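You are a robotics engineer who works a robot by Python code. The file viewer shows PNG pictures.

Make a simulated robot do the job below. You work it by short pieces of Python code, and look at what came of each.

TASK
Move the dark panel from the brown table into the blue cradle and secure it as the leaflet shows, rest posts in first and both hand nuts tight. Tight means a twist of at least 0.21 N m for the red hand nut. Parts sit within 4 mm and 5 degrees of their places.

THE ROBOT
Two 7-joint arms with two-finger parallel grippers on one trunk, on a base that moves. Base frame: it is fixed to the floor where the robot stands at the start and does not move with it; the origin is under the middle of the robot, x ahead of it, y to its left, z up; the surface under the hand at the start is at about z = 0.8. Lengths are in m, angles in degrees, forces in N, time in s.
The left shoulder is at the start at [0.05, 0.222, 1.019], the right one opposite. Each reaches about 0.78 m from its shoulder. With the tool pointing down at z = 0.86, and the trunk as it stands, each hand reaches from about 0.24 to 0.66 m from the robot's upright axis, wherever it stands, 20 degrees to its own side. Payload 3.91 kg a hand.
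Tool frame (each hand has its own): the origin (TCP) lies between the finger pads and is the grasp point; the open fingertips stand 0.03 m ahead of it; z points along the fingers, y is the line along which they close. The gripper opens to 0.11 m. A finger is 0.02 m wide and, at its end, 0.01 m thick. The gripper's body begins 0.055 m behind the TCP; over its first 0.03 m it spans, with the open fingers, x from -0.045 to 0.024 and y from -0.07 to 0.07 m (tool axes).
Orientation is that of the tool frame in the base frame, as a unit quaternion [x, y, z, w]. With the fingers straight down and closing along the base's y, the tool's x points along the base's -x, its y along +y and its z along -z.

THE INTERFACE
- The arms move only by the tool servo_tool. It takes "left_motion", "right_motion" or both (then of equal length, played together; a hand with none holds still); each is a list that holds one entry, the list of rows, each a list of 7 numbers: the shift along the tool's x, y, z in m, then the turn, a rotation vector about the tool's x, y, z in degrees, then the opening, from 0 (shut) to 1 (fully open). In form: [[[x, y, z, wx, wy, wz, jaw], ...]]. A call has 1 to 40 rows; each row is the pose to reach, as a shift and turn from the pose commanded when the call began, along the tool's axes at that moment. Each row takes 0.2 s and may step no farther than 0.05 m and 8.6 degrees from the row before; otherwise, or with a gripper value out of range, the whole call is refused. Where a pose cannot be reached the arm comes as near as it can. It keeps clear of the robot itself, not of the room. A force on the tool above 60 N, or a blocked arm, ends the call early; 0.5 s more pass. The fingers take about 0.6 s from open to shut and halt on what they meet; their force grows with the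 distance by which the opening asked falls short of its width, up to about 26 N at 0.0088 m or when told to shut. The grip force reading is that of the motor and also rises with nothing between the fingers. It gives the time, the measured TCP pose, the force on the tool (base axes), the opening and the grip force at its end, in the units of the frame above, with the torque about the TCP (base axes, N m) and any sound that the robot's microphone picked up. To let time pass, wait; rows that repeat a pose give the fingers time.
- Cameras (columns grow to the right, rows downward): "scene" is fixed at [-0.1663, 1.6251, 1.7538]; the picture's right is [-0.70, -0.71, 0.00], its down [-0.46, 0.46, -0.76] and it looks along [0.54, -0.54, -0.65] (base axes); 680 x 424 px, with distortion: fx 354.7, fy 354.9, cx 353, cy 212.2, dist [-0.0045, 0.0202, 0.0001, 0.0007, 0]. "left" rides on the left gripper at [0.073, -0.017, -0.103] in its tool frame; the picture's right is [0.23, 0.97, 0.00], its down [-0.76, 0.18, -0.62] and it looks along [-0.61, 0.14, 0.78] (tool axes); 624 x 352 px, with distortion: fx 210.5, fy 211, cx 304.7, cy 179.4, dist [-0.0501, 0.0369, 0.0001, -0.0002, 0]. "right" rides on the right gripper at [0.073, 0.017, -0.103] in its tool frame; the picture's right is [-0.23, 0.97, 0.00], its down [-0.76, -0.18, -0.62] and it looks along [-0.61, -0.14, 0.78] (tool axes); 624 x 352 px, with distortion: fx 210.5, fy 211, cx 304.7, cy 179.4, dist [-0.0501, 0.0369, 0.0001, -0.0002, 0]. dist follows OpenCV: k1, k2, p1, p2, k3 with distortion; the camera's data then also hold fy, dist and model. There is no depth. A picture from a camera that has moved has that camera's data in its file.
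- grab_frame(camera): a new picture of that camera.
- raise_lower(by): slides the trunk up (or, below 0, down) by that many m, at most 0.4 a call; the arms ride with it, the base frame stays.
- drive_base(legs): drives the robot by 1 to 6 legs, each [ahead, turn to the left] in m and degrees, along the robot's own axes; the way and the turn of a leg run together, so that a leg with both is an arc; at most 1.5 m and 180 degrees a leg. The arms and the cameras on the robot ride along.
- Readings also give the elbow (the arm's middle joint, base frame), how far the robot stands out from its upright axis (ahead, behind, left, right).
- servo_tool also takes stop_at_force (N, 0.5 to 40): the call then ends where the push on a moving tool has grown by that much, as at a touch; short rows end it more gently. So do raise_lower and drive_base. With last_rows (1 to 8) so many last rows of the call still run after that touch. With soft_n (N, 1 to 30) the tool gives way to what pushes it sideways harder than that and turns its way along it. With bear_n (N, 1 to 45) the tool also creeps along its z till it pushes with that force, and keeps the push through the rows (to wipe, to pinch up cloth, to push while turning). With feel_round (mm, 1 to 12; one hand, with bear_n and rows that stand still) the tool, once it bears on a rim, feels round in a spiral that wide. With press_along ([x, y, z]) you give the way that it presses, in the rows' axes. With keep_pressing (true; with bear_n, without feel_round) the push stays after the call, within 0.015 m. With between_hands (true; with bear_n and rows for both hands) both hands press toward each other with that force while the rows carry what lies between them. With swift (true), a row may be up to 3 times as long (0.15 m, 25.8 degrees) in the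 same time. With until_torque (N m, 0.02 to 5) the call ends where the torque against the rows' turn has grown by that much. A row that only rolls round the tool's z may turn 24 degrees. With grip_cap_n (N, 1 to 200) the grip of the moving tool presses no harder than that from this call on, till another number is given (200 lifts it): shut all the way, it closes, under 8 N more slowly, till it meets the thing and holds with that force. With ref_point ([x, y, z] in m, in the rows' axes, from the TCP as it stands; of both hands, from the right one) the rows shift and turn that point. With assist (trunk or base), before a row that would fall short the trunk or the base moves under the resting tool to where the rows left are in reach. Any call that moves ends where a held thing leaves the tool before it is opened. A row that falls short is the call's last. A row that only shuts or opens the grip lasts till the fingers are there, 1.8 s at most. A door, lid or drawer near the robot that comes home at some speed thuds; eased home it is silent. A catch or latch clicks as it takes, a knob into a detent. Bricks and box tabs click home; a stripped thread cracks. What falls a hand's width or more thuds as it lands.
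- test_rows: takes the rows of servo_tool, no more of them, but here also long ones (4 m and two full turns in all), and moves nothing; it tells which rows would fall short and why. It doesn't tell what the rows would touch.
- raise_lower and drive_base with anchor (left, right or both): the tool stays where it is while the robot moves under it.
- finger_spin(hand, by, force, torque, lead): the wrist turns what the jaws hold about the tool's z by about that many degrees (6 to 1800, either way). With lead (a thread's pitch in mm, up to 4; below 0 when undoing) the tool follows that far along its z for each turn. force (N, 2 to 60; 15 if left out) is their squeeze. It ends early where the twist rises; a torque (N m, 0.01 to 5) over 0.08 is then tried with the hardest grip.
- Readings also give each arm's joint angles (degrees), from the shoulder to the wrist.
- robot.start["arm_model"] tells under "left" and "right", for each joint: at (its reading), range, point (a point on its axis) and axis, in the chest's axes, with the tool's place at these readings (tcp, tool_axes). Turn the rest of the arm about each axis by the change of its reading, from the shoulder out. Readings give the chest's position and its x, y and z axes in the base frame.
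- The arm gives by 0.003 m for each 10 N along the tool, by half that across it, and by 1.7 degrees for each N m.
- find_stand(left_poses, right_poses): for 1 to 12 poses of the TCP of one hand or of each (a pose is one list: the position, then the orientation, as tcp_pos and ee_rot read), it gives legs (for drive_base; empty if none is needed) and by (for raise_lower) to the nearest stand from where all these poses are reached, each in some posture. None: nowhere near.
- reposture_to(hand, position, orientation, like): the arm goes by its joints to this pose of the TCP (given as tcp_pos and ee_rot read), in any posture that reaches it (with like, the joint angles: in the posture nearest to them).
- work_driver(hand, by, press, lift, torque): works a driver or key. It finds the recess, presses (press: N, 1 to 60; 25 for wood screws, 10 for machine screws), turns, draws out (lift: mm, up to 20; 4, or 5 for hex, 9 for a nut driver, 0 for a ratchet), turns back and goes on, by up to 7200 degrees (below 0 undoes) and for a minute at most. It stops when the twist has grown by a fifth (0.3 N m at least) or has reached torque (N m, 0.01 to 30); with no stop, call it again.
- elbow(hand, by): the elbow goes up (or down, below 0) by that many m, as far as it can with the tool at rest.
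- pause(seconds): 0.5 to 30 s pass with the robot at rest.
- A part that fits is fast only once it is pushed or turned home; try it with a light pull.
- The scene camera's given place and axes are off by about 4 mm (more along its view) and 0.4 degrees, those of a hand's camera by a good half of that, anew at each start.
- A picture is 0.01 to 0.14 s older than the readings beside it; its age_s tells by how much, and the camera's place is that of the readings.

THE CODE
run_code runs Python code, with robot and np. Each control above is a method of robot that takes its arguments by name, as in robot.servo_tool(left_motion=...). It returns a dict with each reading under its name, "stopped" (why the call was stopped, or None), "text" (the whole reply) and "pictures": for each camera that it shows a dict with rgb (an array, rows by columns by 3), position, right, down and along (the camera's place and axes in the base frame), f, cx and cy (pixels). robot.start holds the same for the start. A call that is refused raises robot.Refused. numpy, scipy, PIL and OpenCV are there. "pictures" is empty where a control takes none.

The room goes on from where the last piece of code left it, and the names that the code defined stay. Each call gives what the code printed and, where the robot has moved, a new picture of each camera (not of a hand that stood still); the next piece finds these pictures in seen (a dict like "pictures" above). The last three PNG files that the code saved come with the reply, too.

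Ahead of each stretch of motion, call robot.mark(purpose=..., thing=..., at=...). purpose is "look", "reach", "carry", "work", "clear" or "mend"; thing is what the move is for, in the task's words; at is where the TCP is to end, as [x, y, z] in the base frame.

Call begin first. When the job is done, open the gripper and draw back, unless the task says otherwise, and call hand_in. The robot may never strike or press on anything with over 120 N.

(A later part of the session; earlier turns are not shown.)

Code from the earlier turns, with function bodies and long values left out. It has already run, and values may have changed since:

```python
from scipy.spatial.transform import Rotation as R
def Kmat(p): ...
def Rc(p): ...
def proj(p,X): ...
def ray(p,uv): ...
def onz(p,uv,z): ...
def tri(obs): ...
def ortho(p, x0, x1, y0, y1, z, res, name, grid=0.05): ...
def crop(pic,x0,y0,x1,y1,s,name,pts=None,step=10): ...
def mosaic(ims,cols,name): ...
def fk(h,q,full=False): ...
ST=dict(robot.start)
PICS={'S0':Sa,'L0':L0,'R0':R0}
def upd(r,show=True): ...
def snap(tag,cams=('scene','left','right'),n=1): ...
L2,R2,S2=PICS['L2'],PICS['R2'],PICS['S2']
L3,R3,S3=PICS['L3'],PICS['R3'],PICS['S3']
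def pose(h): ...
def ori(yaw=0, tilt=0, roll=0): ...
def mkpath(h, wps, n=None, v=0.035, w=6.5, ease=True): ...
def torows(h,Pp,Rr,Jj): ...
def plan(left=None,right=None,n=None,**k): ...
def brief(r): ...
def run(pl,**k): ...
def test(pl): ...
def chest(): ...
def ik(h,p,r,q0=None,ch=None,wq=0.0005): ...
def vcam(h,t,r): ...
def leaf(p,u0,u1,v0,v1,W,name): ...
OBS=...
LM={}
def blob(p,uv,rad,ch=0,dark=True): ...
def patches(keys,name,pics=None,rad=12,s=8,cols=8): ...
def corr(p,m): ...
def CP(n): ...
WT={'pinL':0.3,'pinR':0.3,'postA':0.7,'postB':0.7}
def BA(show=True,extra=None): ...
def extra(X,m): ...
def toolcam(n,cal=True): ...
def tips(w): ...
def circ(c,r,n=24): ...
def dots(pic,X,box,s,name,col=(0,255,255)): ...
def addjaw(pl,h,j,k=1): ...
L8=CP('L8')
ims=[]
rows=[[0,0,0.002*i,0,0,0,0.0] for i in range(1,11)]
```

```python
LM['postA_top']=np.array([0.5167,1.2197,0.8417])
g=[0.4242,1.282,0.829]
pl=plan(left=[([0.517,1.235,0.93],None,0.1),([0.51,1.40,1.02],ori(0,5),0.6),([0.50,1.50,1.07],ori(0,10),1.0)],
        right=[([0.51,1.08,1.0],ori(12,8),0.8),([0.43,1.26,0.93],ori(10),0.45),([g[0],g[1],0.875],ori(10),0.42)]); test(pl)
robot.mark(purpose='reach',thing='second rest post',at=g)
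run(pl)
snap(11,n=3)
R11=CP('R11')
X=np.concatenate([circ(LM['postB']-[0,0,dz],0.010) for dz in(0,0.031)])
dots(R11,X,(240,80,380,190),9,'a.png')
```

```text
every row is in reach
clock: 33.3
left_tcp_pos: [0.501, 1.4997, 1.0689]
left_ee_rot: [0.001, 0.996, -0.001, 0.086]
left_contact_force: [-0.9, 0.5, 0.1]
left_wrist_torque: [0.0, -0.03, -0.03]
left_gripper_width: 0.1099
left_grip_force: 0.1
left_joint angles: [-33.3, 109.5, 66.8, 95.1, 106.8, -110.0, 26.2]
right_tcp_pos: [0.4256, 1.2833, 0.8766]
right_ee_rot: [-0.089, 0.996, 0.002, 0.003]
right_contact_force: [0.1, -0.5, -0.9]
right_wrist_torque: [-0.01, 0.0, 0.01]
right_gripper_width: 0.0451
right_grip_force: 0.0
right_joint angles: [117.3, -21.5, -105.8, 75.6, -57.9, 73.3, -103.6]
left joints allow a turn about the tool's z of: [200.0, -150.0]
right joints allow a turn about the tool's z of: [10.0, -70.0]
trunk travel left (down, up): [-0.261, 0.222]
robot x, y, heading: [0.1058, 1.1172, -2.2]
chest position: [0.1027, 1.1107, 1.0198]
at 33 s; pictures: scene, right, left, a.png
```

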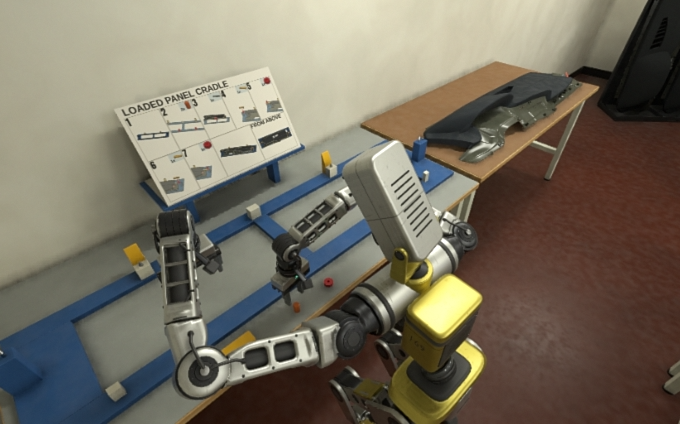

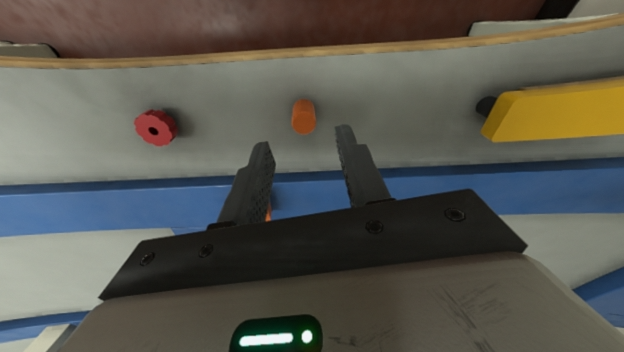

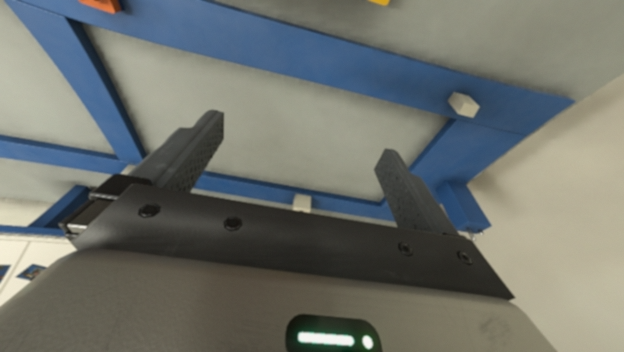

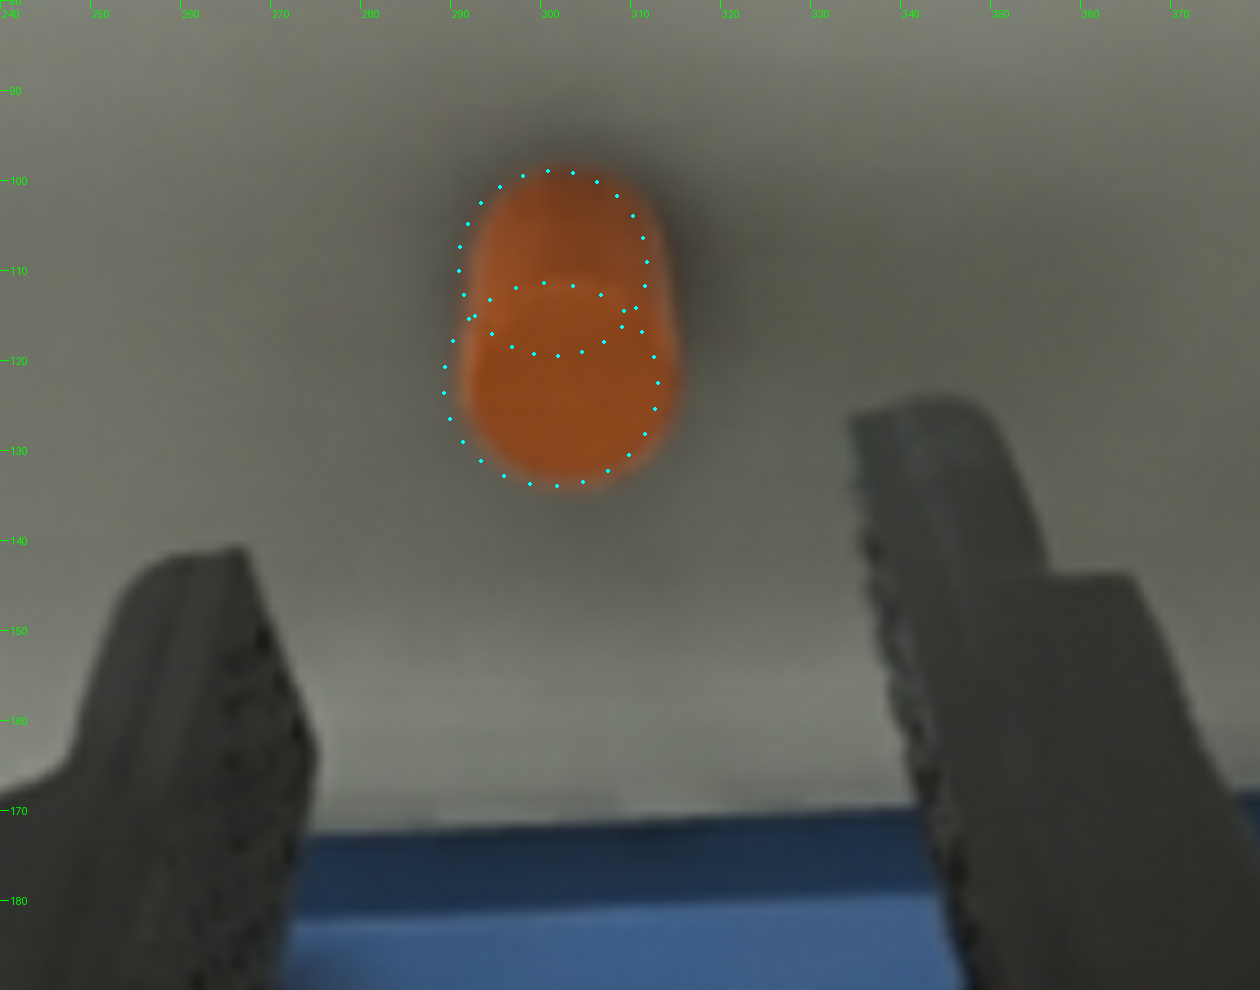

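```python
OBS['postB']['R11']=(303.6,122.9); OBS['nutL']['R11']=tuple(blob(PICS['R11'],(153,131),9)[0])
g=[0.4240,1.2838,0.829]
r=run(addjaw(plan(right=[(g,ori(10),0.40)],v=0.022),'right',0.0))
if 0.016<r['right_gripper_width']<0.022:
    snap(12,('right',),n=2)
    g=[0.5335,0.7055,0.871]
    robot.mark(purpose='carry',thing='second rest post',at=[g[0],g[1],0.851])
    pl=plan(right=[([0.426,1.275,0.875],None,None),([0.45,1.15,0.91],ori(5),None),([0.522,0.77,0.905],ori(-15),None),(g,ori(-18),None)],v=0.038); test(pl)
    run(pl)
    snap(13,('right',),n=3)
    R13=CP('R13'); t,r_=pose('right')
    X=np.concatenate([circ(t+r_.apply([0,0,z]),0.010) for z in(0.016,0.047)]+[circ(LM['sock2'],0.0105)]+[LM['sock2']+np.array([[a,b,0] for a in(-.0185,.0185) for b in(-.0185,.0185)])])
    dots(R13,X,(240,80,380,190),9,'a.png')
```

```text
clock: 35.3
left_tcp_pos: [0.5011, 1.4994, 1.0688]
left_ee_rot: [0.001, 0.996, -0.001, 0.086]
left_contact_force: [0.5, -1.0, -0.6]
left_wrist_torque: [0.0, 0.03, 0.01]
left_gripper_width: 0.1099
left_grip_force: 0.0
left_joint angles: [-33.3, 109.5, 66.7, 95.1, 106.8, -110.0, 26.3]
right_tcp_pos: [0.4225, 1.2828, 0.8281]
right_ee_rot: [-0.084, 0.996, -0.003, -0.001]
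right_contact_force: [1.1, 0.0, 0.3]
right_wrist_torque: [0.03, -0.04, 0.0]
right_gripper_width: 0.0186
right_grip_force: 25.8
right_joint angles: [112.6, -23.4, -110.1, 76.3, -60.8, 69.0, -101.5]
right joints allow a turn about the tool's z of: [270.0, -70.0]
trunk travel left (down, up): [-0.261, 0.222]
robot x, y, heading: [0.1058, 1.1172, -2.2]
chest position: [0.1027, 1.1107, 1.0198]
every row is in reach
clock: 39.7
left_tcp_pos: [0.501, 1.4994, 1.0688]
left_ee_rot: [0.001, 0.996, -0.001, 0.086]
left_contact_force: [-0.2, 0.1, -0.4]
left_wrist_torque: [0.0, -0.01, 0.03]
left_gripper_width: 0.1099
left_grip_force: 0.1
left_joint angles: [-33.4, 109.4, 66.7, 95.3, 106.8, -109.9, 26.3]
right_tcp_pos: [0.5351, 0.7056, 0.8688]
right_ee_rot: [0.153, 0.988, 0.003, 0.0]
right_contact_force: [0.1, 0.2, 1.0]
right_wrist_torque: [0.01, 0.03, -0.02]
right_gripper_width: 0.0186
right_grip_force: 25.4
right_joint angles: [122.2, 65.2, -125.1, 93.0, -77.1, 84.0, -141.4]
right joints allow a turn about the tool's z of: [310.0, -30.0]
trunk travel left (down, up): [-0.261, 0.222]
robot x, y, heading: [0.1058, 1.1172, -2.2]
chest position: [0.1032, 1.1106, 1.0188]
at 40 s; pictures: scene, right, a.png
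```

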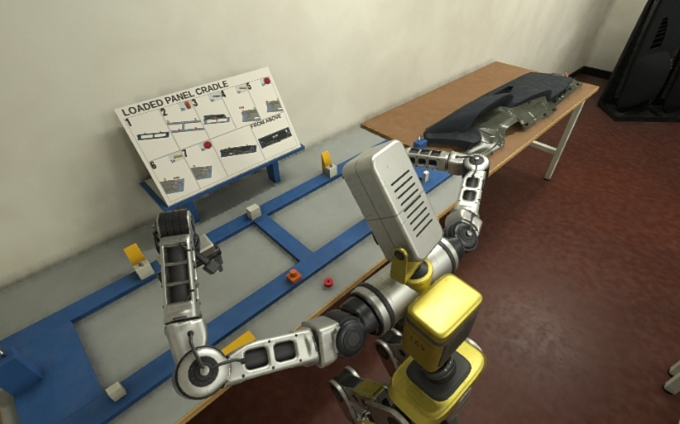

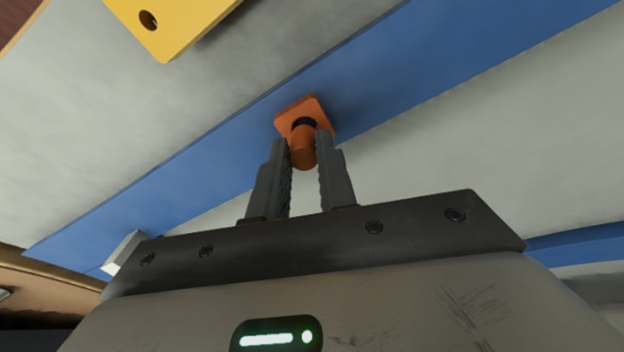

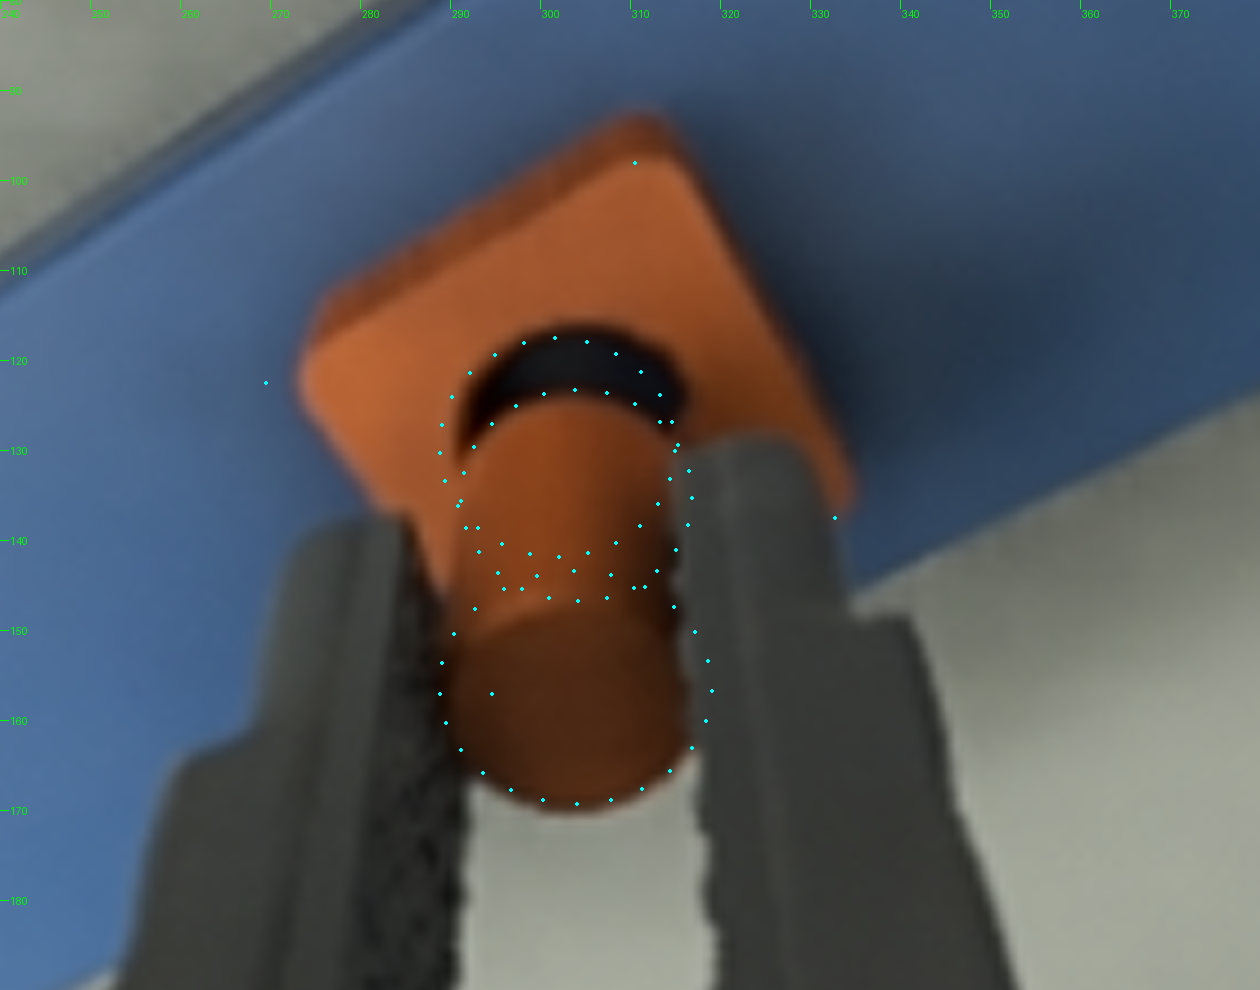

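```python
t,r_=pose('right'); pb=t+r_.apply([0,0,0.047])
hole=onz(R13,proj(R13,LM['sock2'])[0]+[2.1,-1.3],0.8144); post=onz(R13,proj(R13,pb)[0]+[-0.3,0.5],pb[2]); d=hole-post; print(hole,post,d)
OBS['sock2']['R13']=tuple(proj(R13,LM['sock2'])[0]+[2.1,-1.3]); OBS['clRb']['R13']=tuple(blob(PICS['R13'],(146,19),16)[0])
g=t+[d[0],d[1],0]
robot.mark(purpose='carry',thing='second rest post',at=[g[0],g[1],0.856])
pl=plan(right=[([g[0],g[1],0.865],None,None),([g[0],g[1],0.852],None,None)],v=0.003,ease=False)
run(pl,stop_at_force=8)
snap(14,('right',),n=3); R14=CP('R14')
X=np.concatenate([circ([hole[0],hole[1],0.8417],0.009),circ(hole,0.0105)])
dots(R14,X,(240,80,380,190),9,'a.png')
```

```text
[0.5333 0.7069 0.8144] [0.5354 0.7055 0.8218] [-0.0021  0.0015 -0.0074]
clock: 41.2
left_tcp_pos: [0.501, 1.4992, 1.069]
left_ee_rot: [0.001, 0.996, -0.001, 0.086]
left_contact_force: [-0.8, 0.2, 1.1]
left_wrist_torque: [0.02, 0.01, -0.01]
left_gripper_width: 0.1099
left_grip_force: 0.1
left_joint angles: [-33.3, 109.5, 66.7, 95.2, 106.8, -109.9, 26.3]
right_tcp_pos: [0.5335, 0.7065, 0.8529]
right_ee_rot: [0.152, 0.988, 0.001, -0.002]
right_contact_force: [-1.3, -1.7, 0.0]
right_wrist_torque: [-0.08, 0.07, 0.01]
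right_gripper_width: 0.0186
right_grip_force: 26.7
right_joint angles: [116.9, 66.2, -120.6, 93.8, -79.6, 83.8, -140.3]
right joints allow a turn about the tool's z of: [310.0, -30.0]
trunk travel left (down, up): [-0.261, 0.222]
robot x, y, heading: [0.1057, 1.1172, -2.2]
chest position: [0.103, 1.1098, 1.0187]
at 41 s; pictures: scene, right, a.png
```

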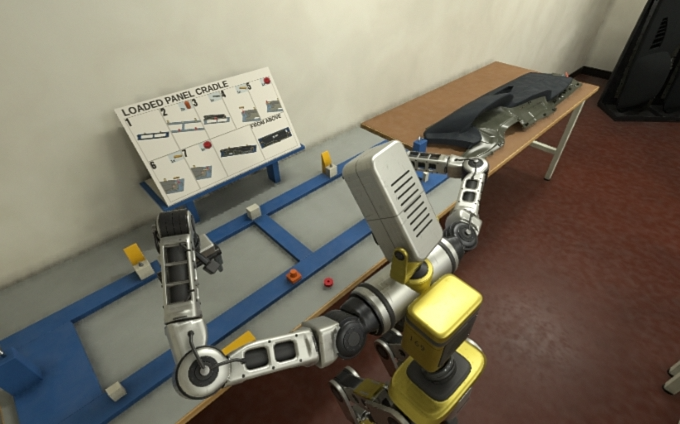

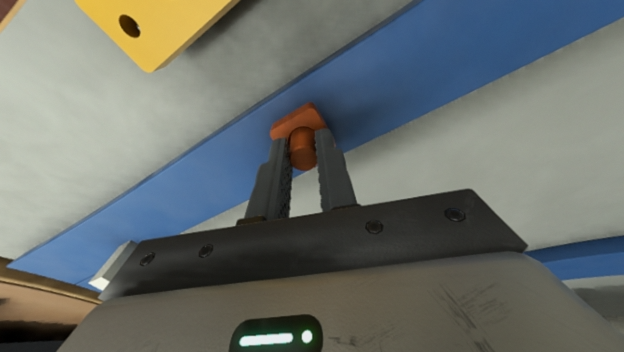

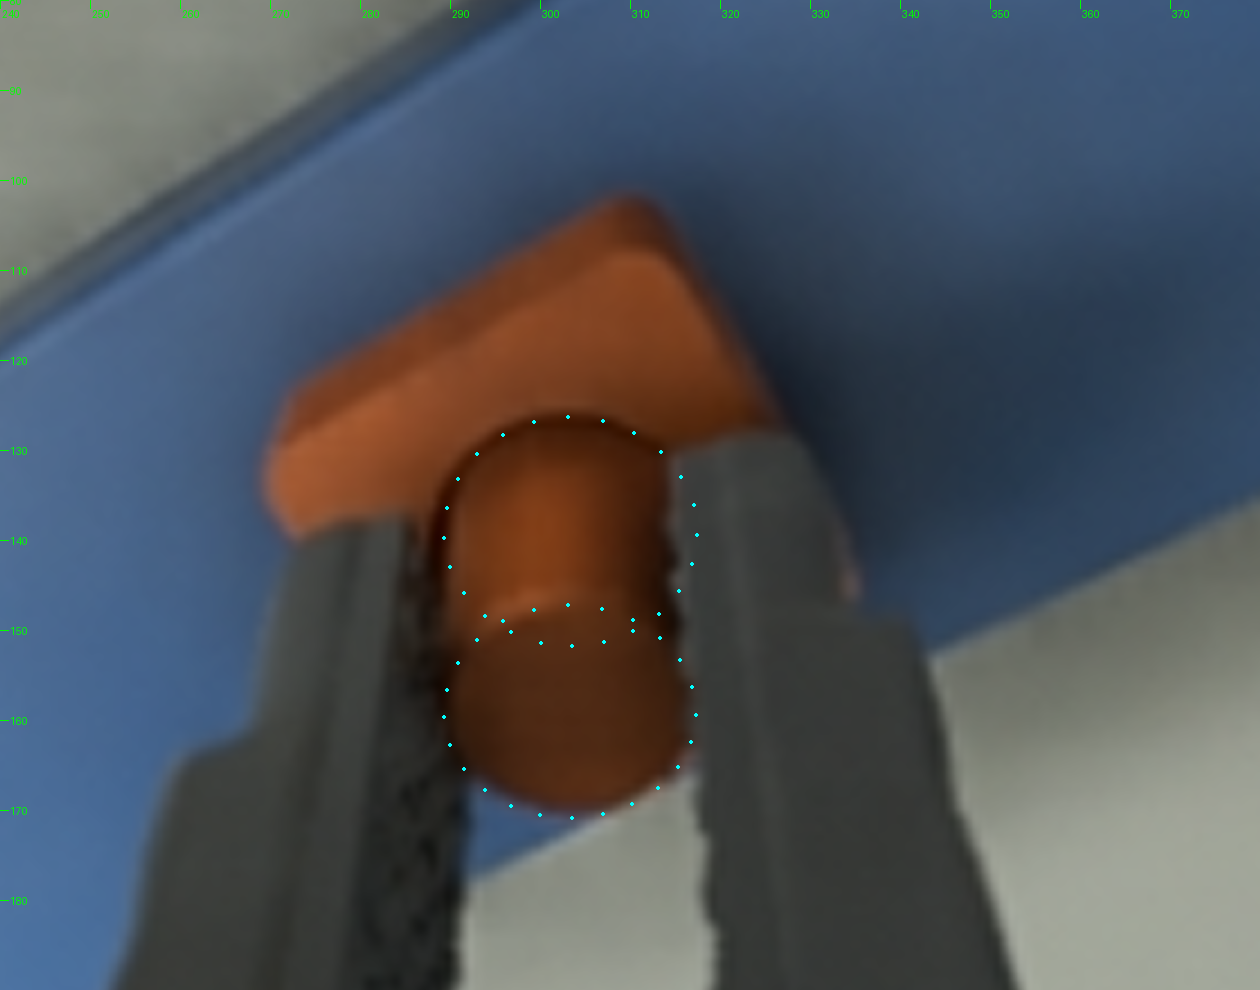

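```python
robot.mark(purpose='work',thing='second rest post',at=[0.5335,0.7065,0.847])
rows=[[0,0,0.0015*i,0,0,0,0.0] for i in range(1,7)]
r=run({'right_motion':[rows]},stop_at_force=8)
snap(15,('right',),n=3); R15=CP('R15')
X=np.concatenate([circ([hole[0],hole[1],0.8356],0.009),circ(hole,0.0105)])
dots(R15,X,(240,80,380,190),9,'a.png')
```

```text
clock: 43.2
left_tcp_pos: [0.501, 1.4995, 1.0688]
left_ee_rot: [0.001, 0.996, -0.002, 0.084]
left_contact_force: [-0.3, 0.1, -0.4]
left_wrist_torque: [-0.01, 0.01, -0.02]
left_gripper_width: 0.1099
left_grip_force: 0.1
left_joint angles: [-33.3, 109.5, 66.7, 95.1, 106.8, -110.0, 26.3]
right_tcp_pos: [0.5324, 0.7077, 0.8478]
right_ee_rot: [0.152, 0.988, 0.0, -0.002]
right_contact_force: [-0.2, -0.7, 0.7]
right_wrist_torque: [-0.03, 0.01, -0.02]
right_gripper_width: 0.0186
right_grip_force: 25.9
right_joint angles: [116.3, 66.3, -120.6, 94.0, -80.1, 83.2, -140.1]
right joints allow a turn about the tool's z of: [310.0, -30.0]
trunk travel left (down, up): [-0.261, 0.222]
robot x, y, heading: [0.1058, 1.1172, -2.2]
chest position: [0.1031, 1.1099, 1.0186]
stopped in row 6 (right hand): the force on the tool changed by as much as was asked; the commanded pose now lies on the row's line, as far along as the tool got
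at 43 s; pictures: scene, right, a.png
```

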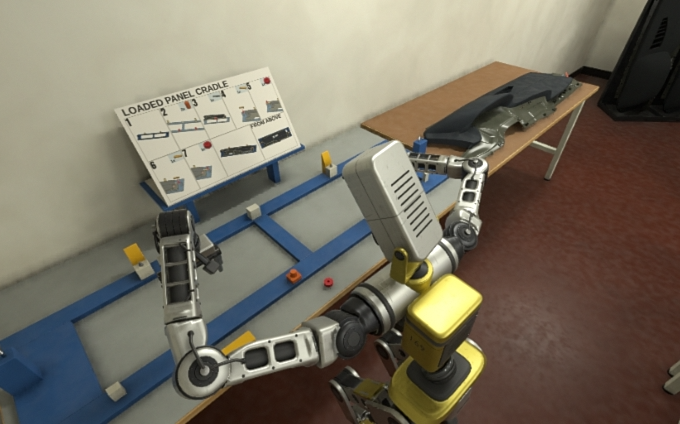

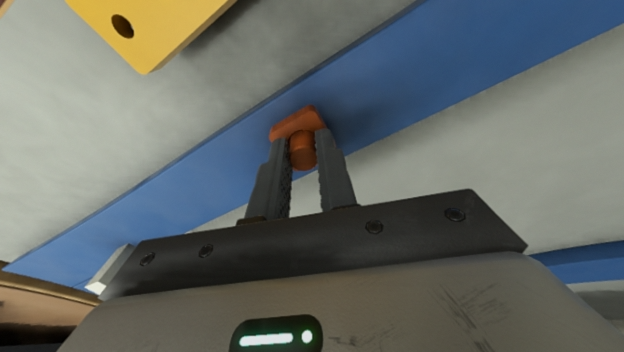

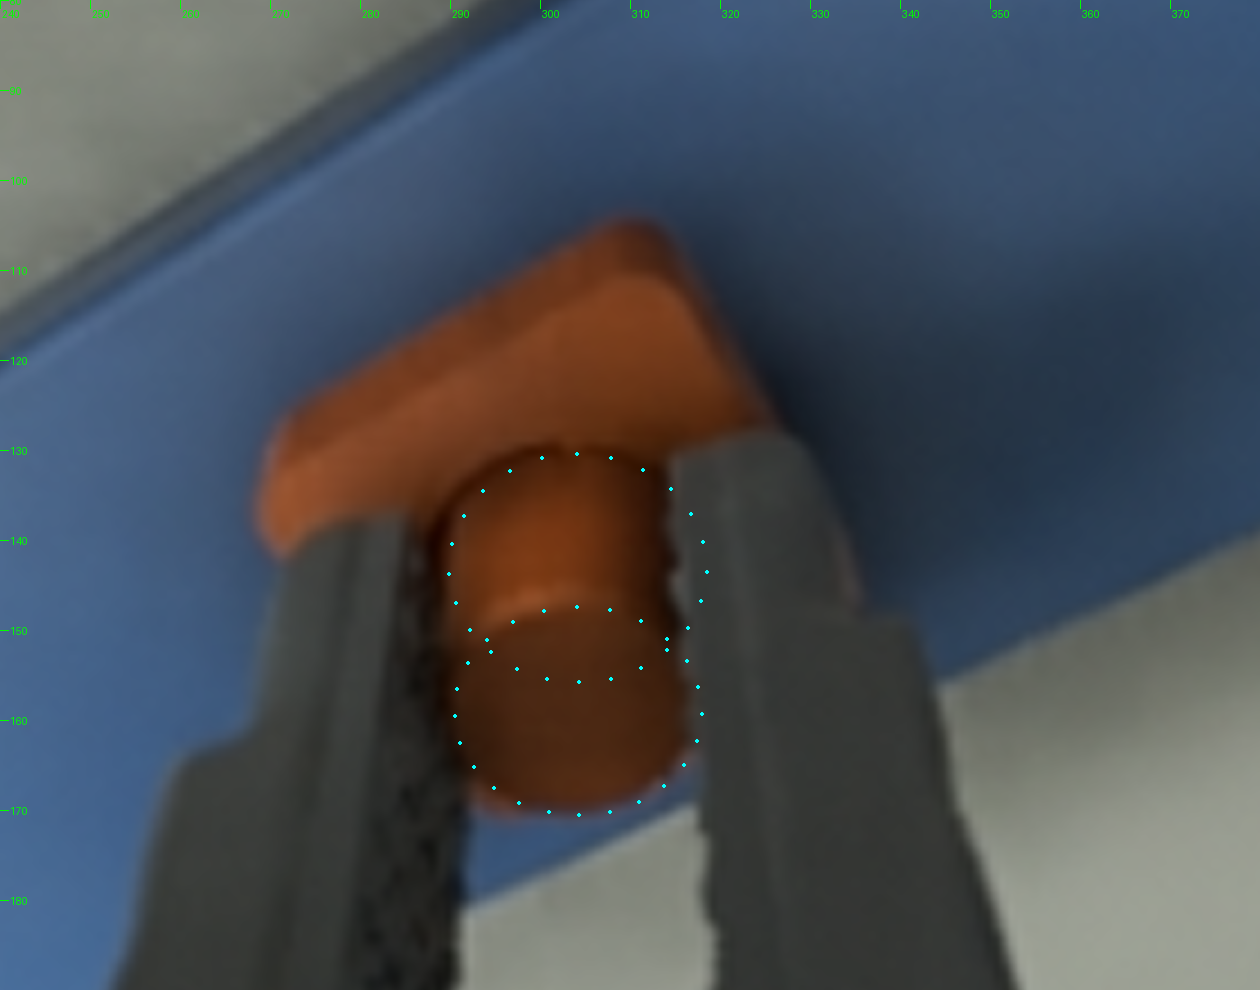

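```python
OBS['pTipL']={'S0':(458.6,159),'R0':(426,105.5),'L0':(260.3,105.7)}
OBS['pClip1']={'S0':(491.3,153),'R0':(347.5,82.5),'L0':(177,41)}
OBS['pClip2']={'S2':(526.3,124),'R0':(175,130)}
OBS['pClip3']={'S2':(544.3,114),'R0':(94.5,142.5)}
OBS['pClip4']={'S2':(553,109),'R0':(48,149.5)}
OBS['pClip5']={'S2':(529,102),'R0':(124.3,184)}
OBS['pN1']={'S2':(544.3,95.8),'R0':(58,188)}
OBS['pN2']={'S2':(551,90),'R0':(21,194)}
OBS['pVent']={'S2':(513,85.7),'R0':(120,240)}
OBS['pArchL']={'S2':(505,131),'R0':(276,120),'L0':(60,33.5)}
OBS['pArchR']={'S2':(517,121.5),'R0':(209,137)}
OBS['pK']={'R0':(351,124),'L0':(166,87.5)}
OBS['pK2']={'R0':(343,179),'L0':(147,136)}
for k in OBS:
    if k[0]=='p' and k[1].isupper(): X,e=tri([(CP(n),uv) for n,uv in OBS[k].items()]); LM[k]=X; WT[k]=0.3; print(k,X,e)
def gam(p,g=0.55):
    q=dict(p); q['rgb']=(255*(p['rgb']/255.)**g).astype(np.uint8); return q
crop(gam(S2),415,65,590,170,9,'a.png')
crop(gam(R3),0,130,170,310,6,'b.png')
```

```text
pTipL [0.541  0.1827 0.8115] [array([-0.3, -0.1]), array([ 0.3, -0.4]), array([-0.5, -0.4])]
pClip1 [0.4545 0.0167 0.8129] [array([-0.2,  0.1]), array([ 0.2, -0.4]), array([-0.7, -0.1])]
pClip2 [ 0.4607 -0.3775  0.834 ] [array([0.1, 0. ]), array([0.1, 0.1])]
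pClip3 [ 0.4459 -0.5806  0.8331] [array([-0.1, -0. ]), array([-0.2, -0.1])]
pClip4 [ 0.4423 -0.704   0.8267] [array([ 0.1, -0. ]), array([0.3, 0.1])]
pClip5 [ 0.537  -0.5336  0.8926] [array([0., 0.]), array([0.1, 0.1])]
pN1 [ 0.5119 -0.6833  0.8948] [array([0., 0.]), array([0., 0.])]
pN2 [ 0.4924 -0.7017  0.9308] [array([0., 0.]), array([0.2, 0.1])]
pVent [ 0.728  -0.7215  0.8868] [array([0. , 0.1]), array([0. , 0.2])]
pArchL [ 0.4798 -0.1371  0.8673] [array([-0.8,  0.6]), array([1.3, 0.2]), array([-8.1, -4. ])]
pArchR [ 0.4824 -0.2883  0.871 ] [array([0.4, 0.2]), array([0.6, 0.9])]
pK [0.5279 0.0083 0.8578] [array([0. , 0.7]), array([ 0.1, -0.7])]
pK2 [ 0.6281 -0.0267  0.8986] [array([-0.1, -2.5]), array([-0.9,  2.6])]
at 43 s; pictures: a.png, b.png
```

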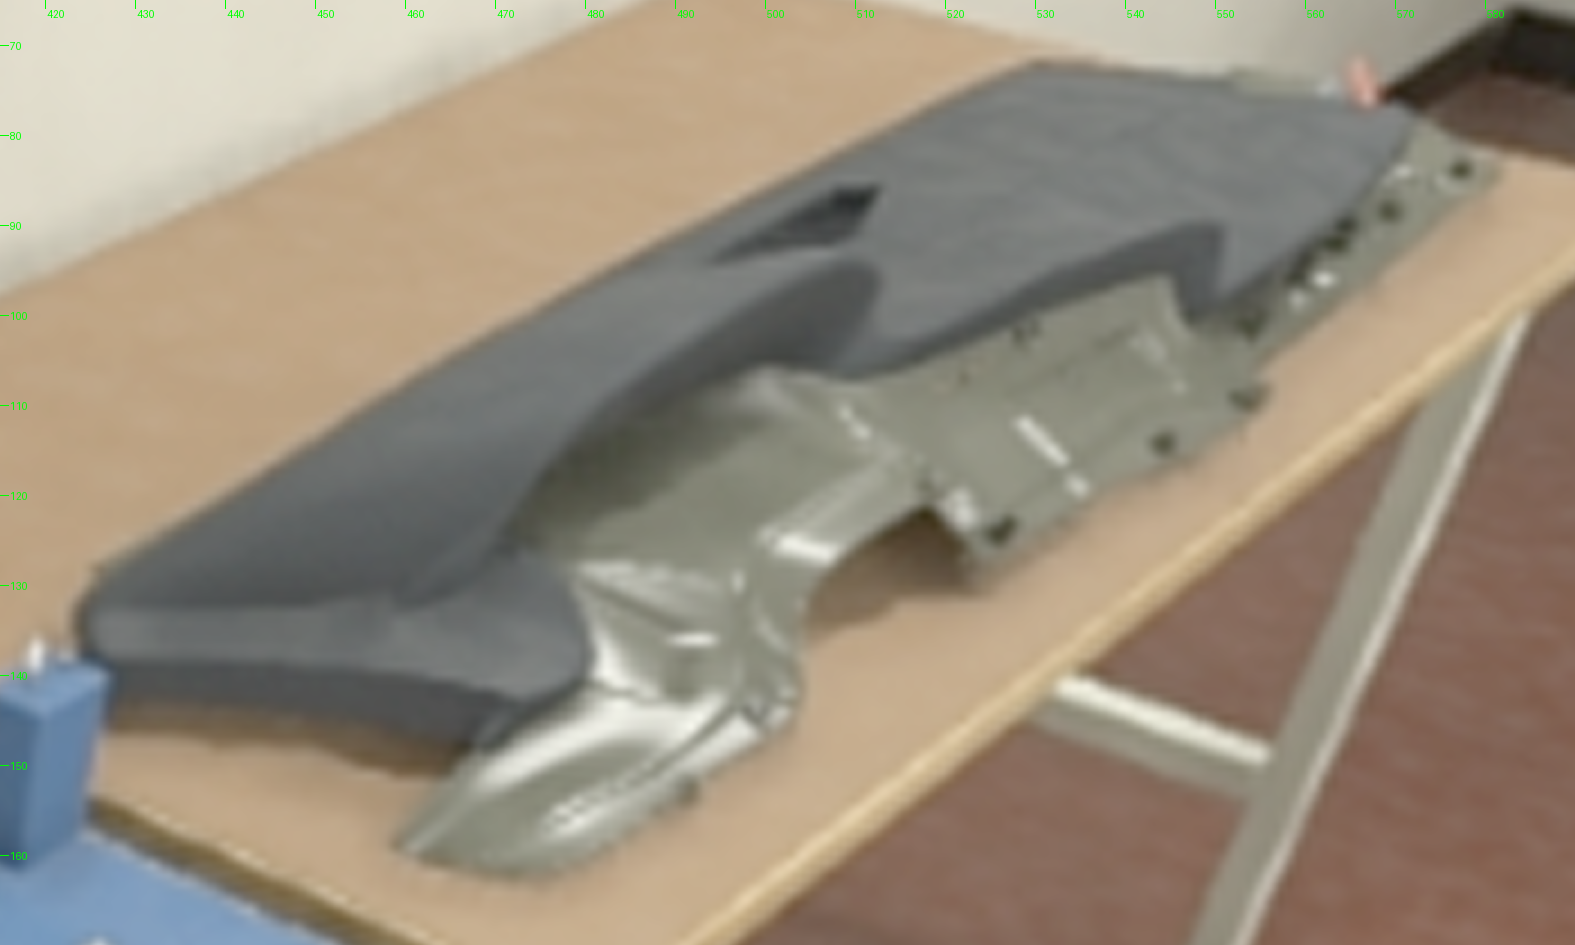

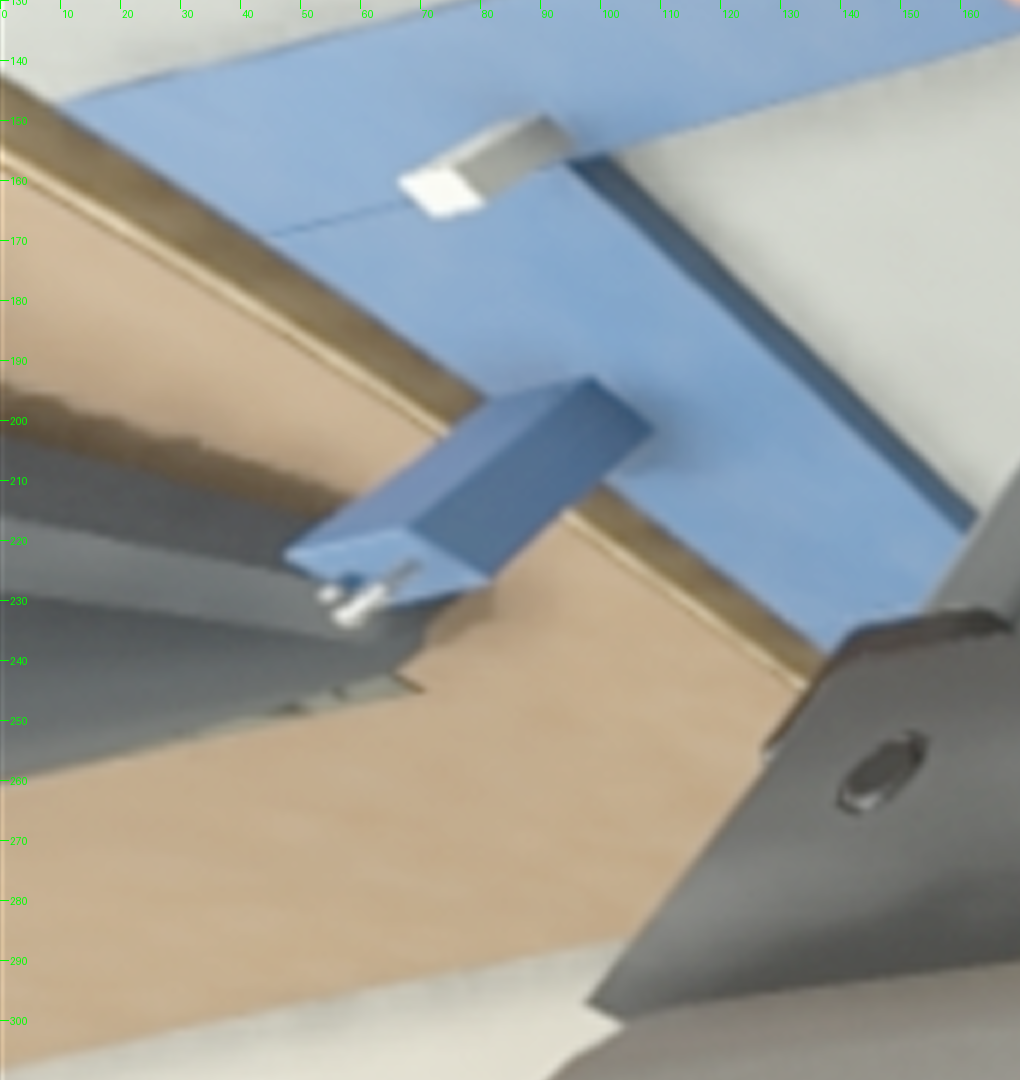

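```python
def rob():
    c,A=chest(); return c,np.degrees(np.arctan2(A[1,0],A[0,0]))
def rel(p,st=None):
    c,hd=st or rob(); q=R.from_euler('z',hd,degrees=True).apply([p[0],p[1],0]); return np.array([c[0]+q[0],c[1]+q[1],p[2]])
c,hd=rob()
for p,y,tl in(([0.15,0.70,1.11],-90,-10),([0.18,0.72,1.11],-90,-12),([0.2,0.70,1.11],-80,-12),([0.15,0.74,1.11],-90,-12)):
    print(p,rel(p),ik('left',rel(p),ori(hd+y,tl)),ik('left',rel(p),ori(hd+y,tl),[90,70,-90,30,0,-100,0]),ik('left',rel(p),ori(hd+y,tl),[150,60,-90,30,60,-100,0]))
for p,y,tl in(([0.42,-0.10,1.08],40,30),([0.42,-0.05,1.08],50,30),([0.42,0.0,1.08],60,35)):
    print(p,ik('right',rel(p),ori(hd+y,tl)))
pts=np.array([[0.83,-0.1,0.81],[0.83,-0.95,0.81],[0.54,0.18,0.81],[0.48,-0.2,0.87],[0.45,-0.7,0.83],[0.48,-1.2,0.82],[0.7,-0.6,0.9]])
for ry in (0.4,0.1,-0.2,-0.52):
    st=([0.07,ry],-90)
    print(ry,'L',proj(vcam('left',rel([0.18,0.72,1.11],st),ori(-180,-12)),pts).round().tolist())
    print(ry,'R',proj(vcam('right',rel([0.42,-0.05,1.08],st),ori(-40,30)),pts).round().tolist())
```

```text
[0.15, 0.7, 1.11] [0.2782 1.804  1.11  ] (array([  35.1,  118.3,  -14.2,   56.7,   89.8, -115. , -137.1]), np.float64(0.0), np.float64(0.0)) (array([  35.1,  118.3,  -14.2,   56.7,   89.8, -115. , -137.1]), np.float64(0.0), np.float64(0.0)) (array([ 160.9,   58.2, -147. ,    2. ,   78. , -115. , -167.2]), np.float64(0.0389), np.float64(4.5))
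[0.18, 0.72, 1.11] [0.3089 1.823  1.11  ] (array([  20.8,  112.9,    4.7,   48. ,   79.9, -115. , -140.2]), np.float64(0.0), np.float64(0.0)) (array([  21. ,  114.7,    0.4,   48. ,   84. , -113.2, -139.9]), np.float64(0.0), np.float64(0.0)) (array([ 170. ,   63.6, -147. ,   21.4,   74.1, -115. , -154.1]), np.float64(0.0205), np.float64(3.7))
[0.2, 0.7, 1.11] [0.3282 1.8022 1.11  ] (array([  18.6,  114.8,    2.2,   52.8,   85.5, -115. , -124.4]), np.float64(0.0), np.float64(0.0)) (array([  18.6,  115.1,    1.6,   52.8,   86. , -114.7, -124.4]), np.float64(0.0), np.float64(0.0)) (array([ 170. ,   64.5, -147. ,   28.7,   75.3, -115. , -137.4]), np.float64(0.0319), np.float64(1.6))
[0.15, 0.74, 1.11] [0.2796 1.844  1.11  ] (array([  21.4,  112.3,    6.9,   41.4,   74.2, -115. , -147.9]), np.float64(0.0), np.float64(0.0)) (array([  21.7,  115.1,   -0.9,   41.4,   81.9, -112.2, -147.3]), np.float64(0.0), np.float64(0.0)) (array([ 170. ,   64.9, -132.9,   16.1,   57.3, -115. , -161.8]), np.float64(0.0141), np.float64(3.0))
[0.42, -0.1, 1.08] (array([ 131. ,   43.2,  -94.7,  107.6,  -67.7,   76.1, -152.6]), np.float64(0.0), np.float64(0.0))
[0.42, -0.05, 1.08] (array([ 127.6,   35.9,  -91.8,  103.1,  -65.8,   74.1, -159.1]), np.float64(0.0), np.float64(0.0))
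[0.42, 0.0, 1.08] (array([ 123.4,   30.9,  -88.6,  100.9,  -66.3,   68. , -165.4]), np.float64(0.0), np.float64(0.0))
0.4 L [[455.0, 121.0], [963.0, 198.0], [292.0, 214.0], [432.0, 269.0], [573.0, 289.0], [797.0, 326.0], [700.0, 243.0]]
0.4 R [[451.0, 152.0], [308.0, 211.0], [570.0, 47.0], [380.0, 158.0], [279.0, 196.0], [241.0, 219.0], [336.0, 209.0]]
0.1 L [[312.0, 84.0], [715.0, 169.0], [161.0, 193.0], [320.0, 255.0], [480.0, 273.0], [650.0, 294.0], [539.0, 214.0]]
0.1 R [[584.0, 100.0], [342.0, 197.0], [6652.0, -3130.0], [516.0, 90.0], [324.0, 170.0], [264.0, 206.0], [391.0, 188.0]]
-0.2 L [[133.0, 40.0], [559.0, 145.0], [-19.0, 168.0], [187.0, 237.0], [386.0, 261.0], [544.0, 273.0], [405.0, 189.0]]
-0.2 R [[1700.0, -304.0], [391.0, 177.0], [-10000.0, -10000.0], [3659.0, -1409.0], [403.0, 125.0], [297.0, 187.0], [485.0, 153.0]]
-0.52 L [[-401.0, -160.0], [424.0, 113.0], [-746.0, 90.0], [-5.0, 217.0], [269.0, 246.0], [447.0, 258.0], [226.0, 155.0]]
-0.52 R [[366471.0, -141994.0], [472.0, 143.0], [-10000.0, -10000.0], [-10000.0, -10000.0], [647.0, -15.0], [356.0, 155.0], [864.0, 31.0]]
at 43 s; pictures: none, as the robot has not moved
```

```python
t,r_=pose('right'); c,hd=rob()
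gl=rel([0.18,0.72,1.12]); gr=rel([0.42,-0.07,1.08])
robot.mark(purpose='clear',thing='second rest post',at=list(gr))
tl,rl=pose('left')
pl=plan(left=[(gl,ori(hd-88,-10),1.0)],right=[(t+[0,0,0.05],None,0.35),(t+[0,0.05,0.13],ori(-8,5),0.6),(gr,ori(hd+45,30),1.0)])
pl['right_motion'][0]=[[0,0,0,0,0,0,0.3]]+[row[:6]+[max(0.3,row[6])] for row in pl['right_motion'][0]]
pl['left_motion'][0]=[[0,0,0,0,0,0,1.0]]+pl['left_motion'][0]
test(pl); run(pl); snap(16,n=3)
```

```text
every row is in reach
clock: 47.5
left_tcp_pos: [0.3085, 1.8218, 1.1197]
left_ee_rot: [0.706, 0.703, 0.061, -0.06]
left_contact_force: [0.4, -0.4, 0.2]
left_wrist_torque: [0.0, 0.04, 0.02]
left_gripper_width: 0.1099
left_grip_force: 0.0
left_joint angles: [12.4, 124.6, -16.3, 42.0, 108.3, -105.8, -142.1]
right_tcp_pos: [0.5244, 1.0253, 1.0813]
right_ee_rot: [-0.352, 0.9, 0.092, 0.241]
right_contact_force: [0.7, 0.8, 0.4]
right_wrist_torque: [0.05, -0.05, 0.0]
right_gripper_width: 0.1089
right_grip_force: 0.0
right_joint angles: [129.1, 38.4, -93.2, 104.6, -67.2, 75.1, -155.2]
left joints allow a turn about the tool's z of: [30.0, -330.0]
right joints allow a turn about the tool's z of: [360.0, -20.0]
trunk travel left (down, up): [-0.261, 0.222]
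robot x, y, heading: [0.1058, 1.1172, -2.2]
chest position: [0.1038, 1.1095, 1.0204]
at 47 s; pictures: scene, right, left
```

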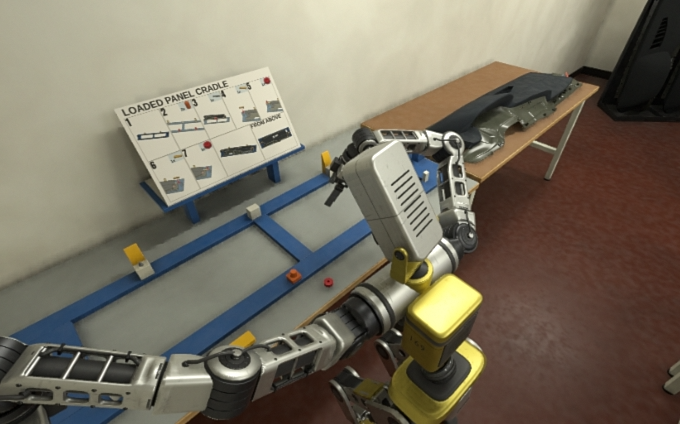

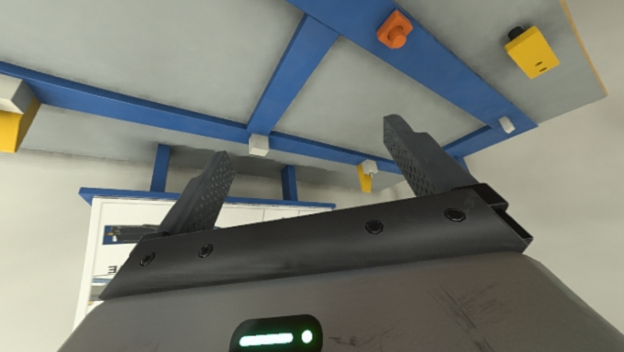

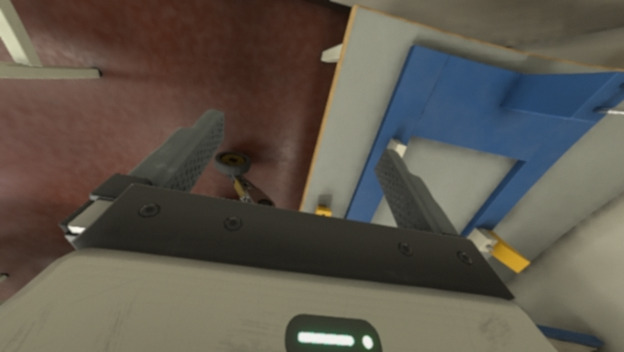

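```python
robot.mark(purpose='reach',thing='dark panel',at=[0.55,-0.2,0.9])
r=upd(robot.drive_base(legs=[[0,-89.5]]),False); brief(r)
snap(17,n=4)
crop(PICS['L17'],300,0,624,260,4.5,'a.png')
```

```text
clock: 51.8
left_tcp_pos: [0.8165, 0.9105, 1.1208]
left_ee_rot: [0.996, 0.002, 0.086, -0.001]
left_contact_force: [-0.8, 0.3, 0.3]
left_wrist_torque: [-0.02, 0.01, -0.01]
left_gripper_width: 0.1099
left_grip_force: 0.0
left_joint angles: [11.7, 124.8, -15.8, 41.3, 108.3, -106.1, -142.3]
right_tcp_pos: [0.0209, 0.6898, 1.0806]
right_ee_rot: [0.386, 0.886, -0.104, 0.236]
right_contact_force: [-1.3, -0.8, 0.2]
right_wrist_torque: [-0.01, -0.01, 0.0]
right_gripper_width: 0.1089
right_grip_force: 0.0
right_joint angles: [130.4, 38.3, -94.6, 104.4, -66.2, 74.4, -155.5]
trunk travel left (down, up): [-0.26, 0.223]
robot x, y, heading: [0.1045, 1.1078, -91.5]
chest position: [0.1036, 1.111, 1.0173]
at 52 s; pictures: scene, right, left, a.png
```

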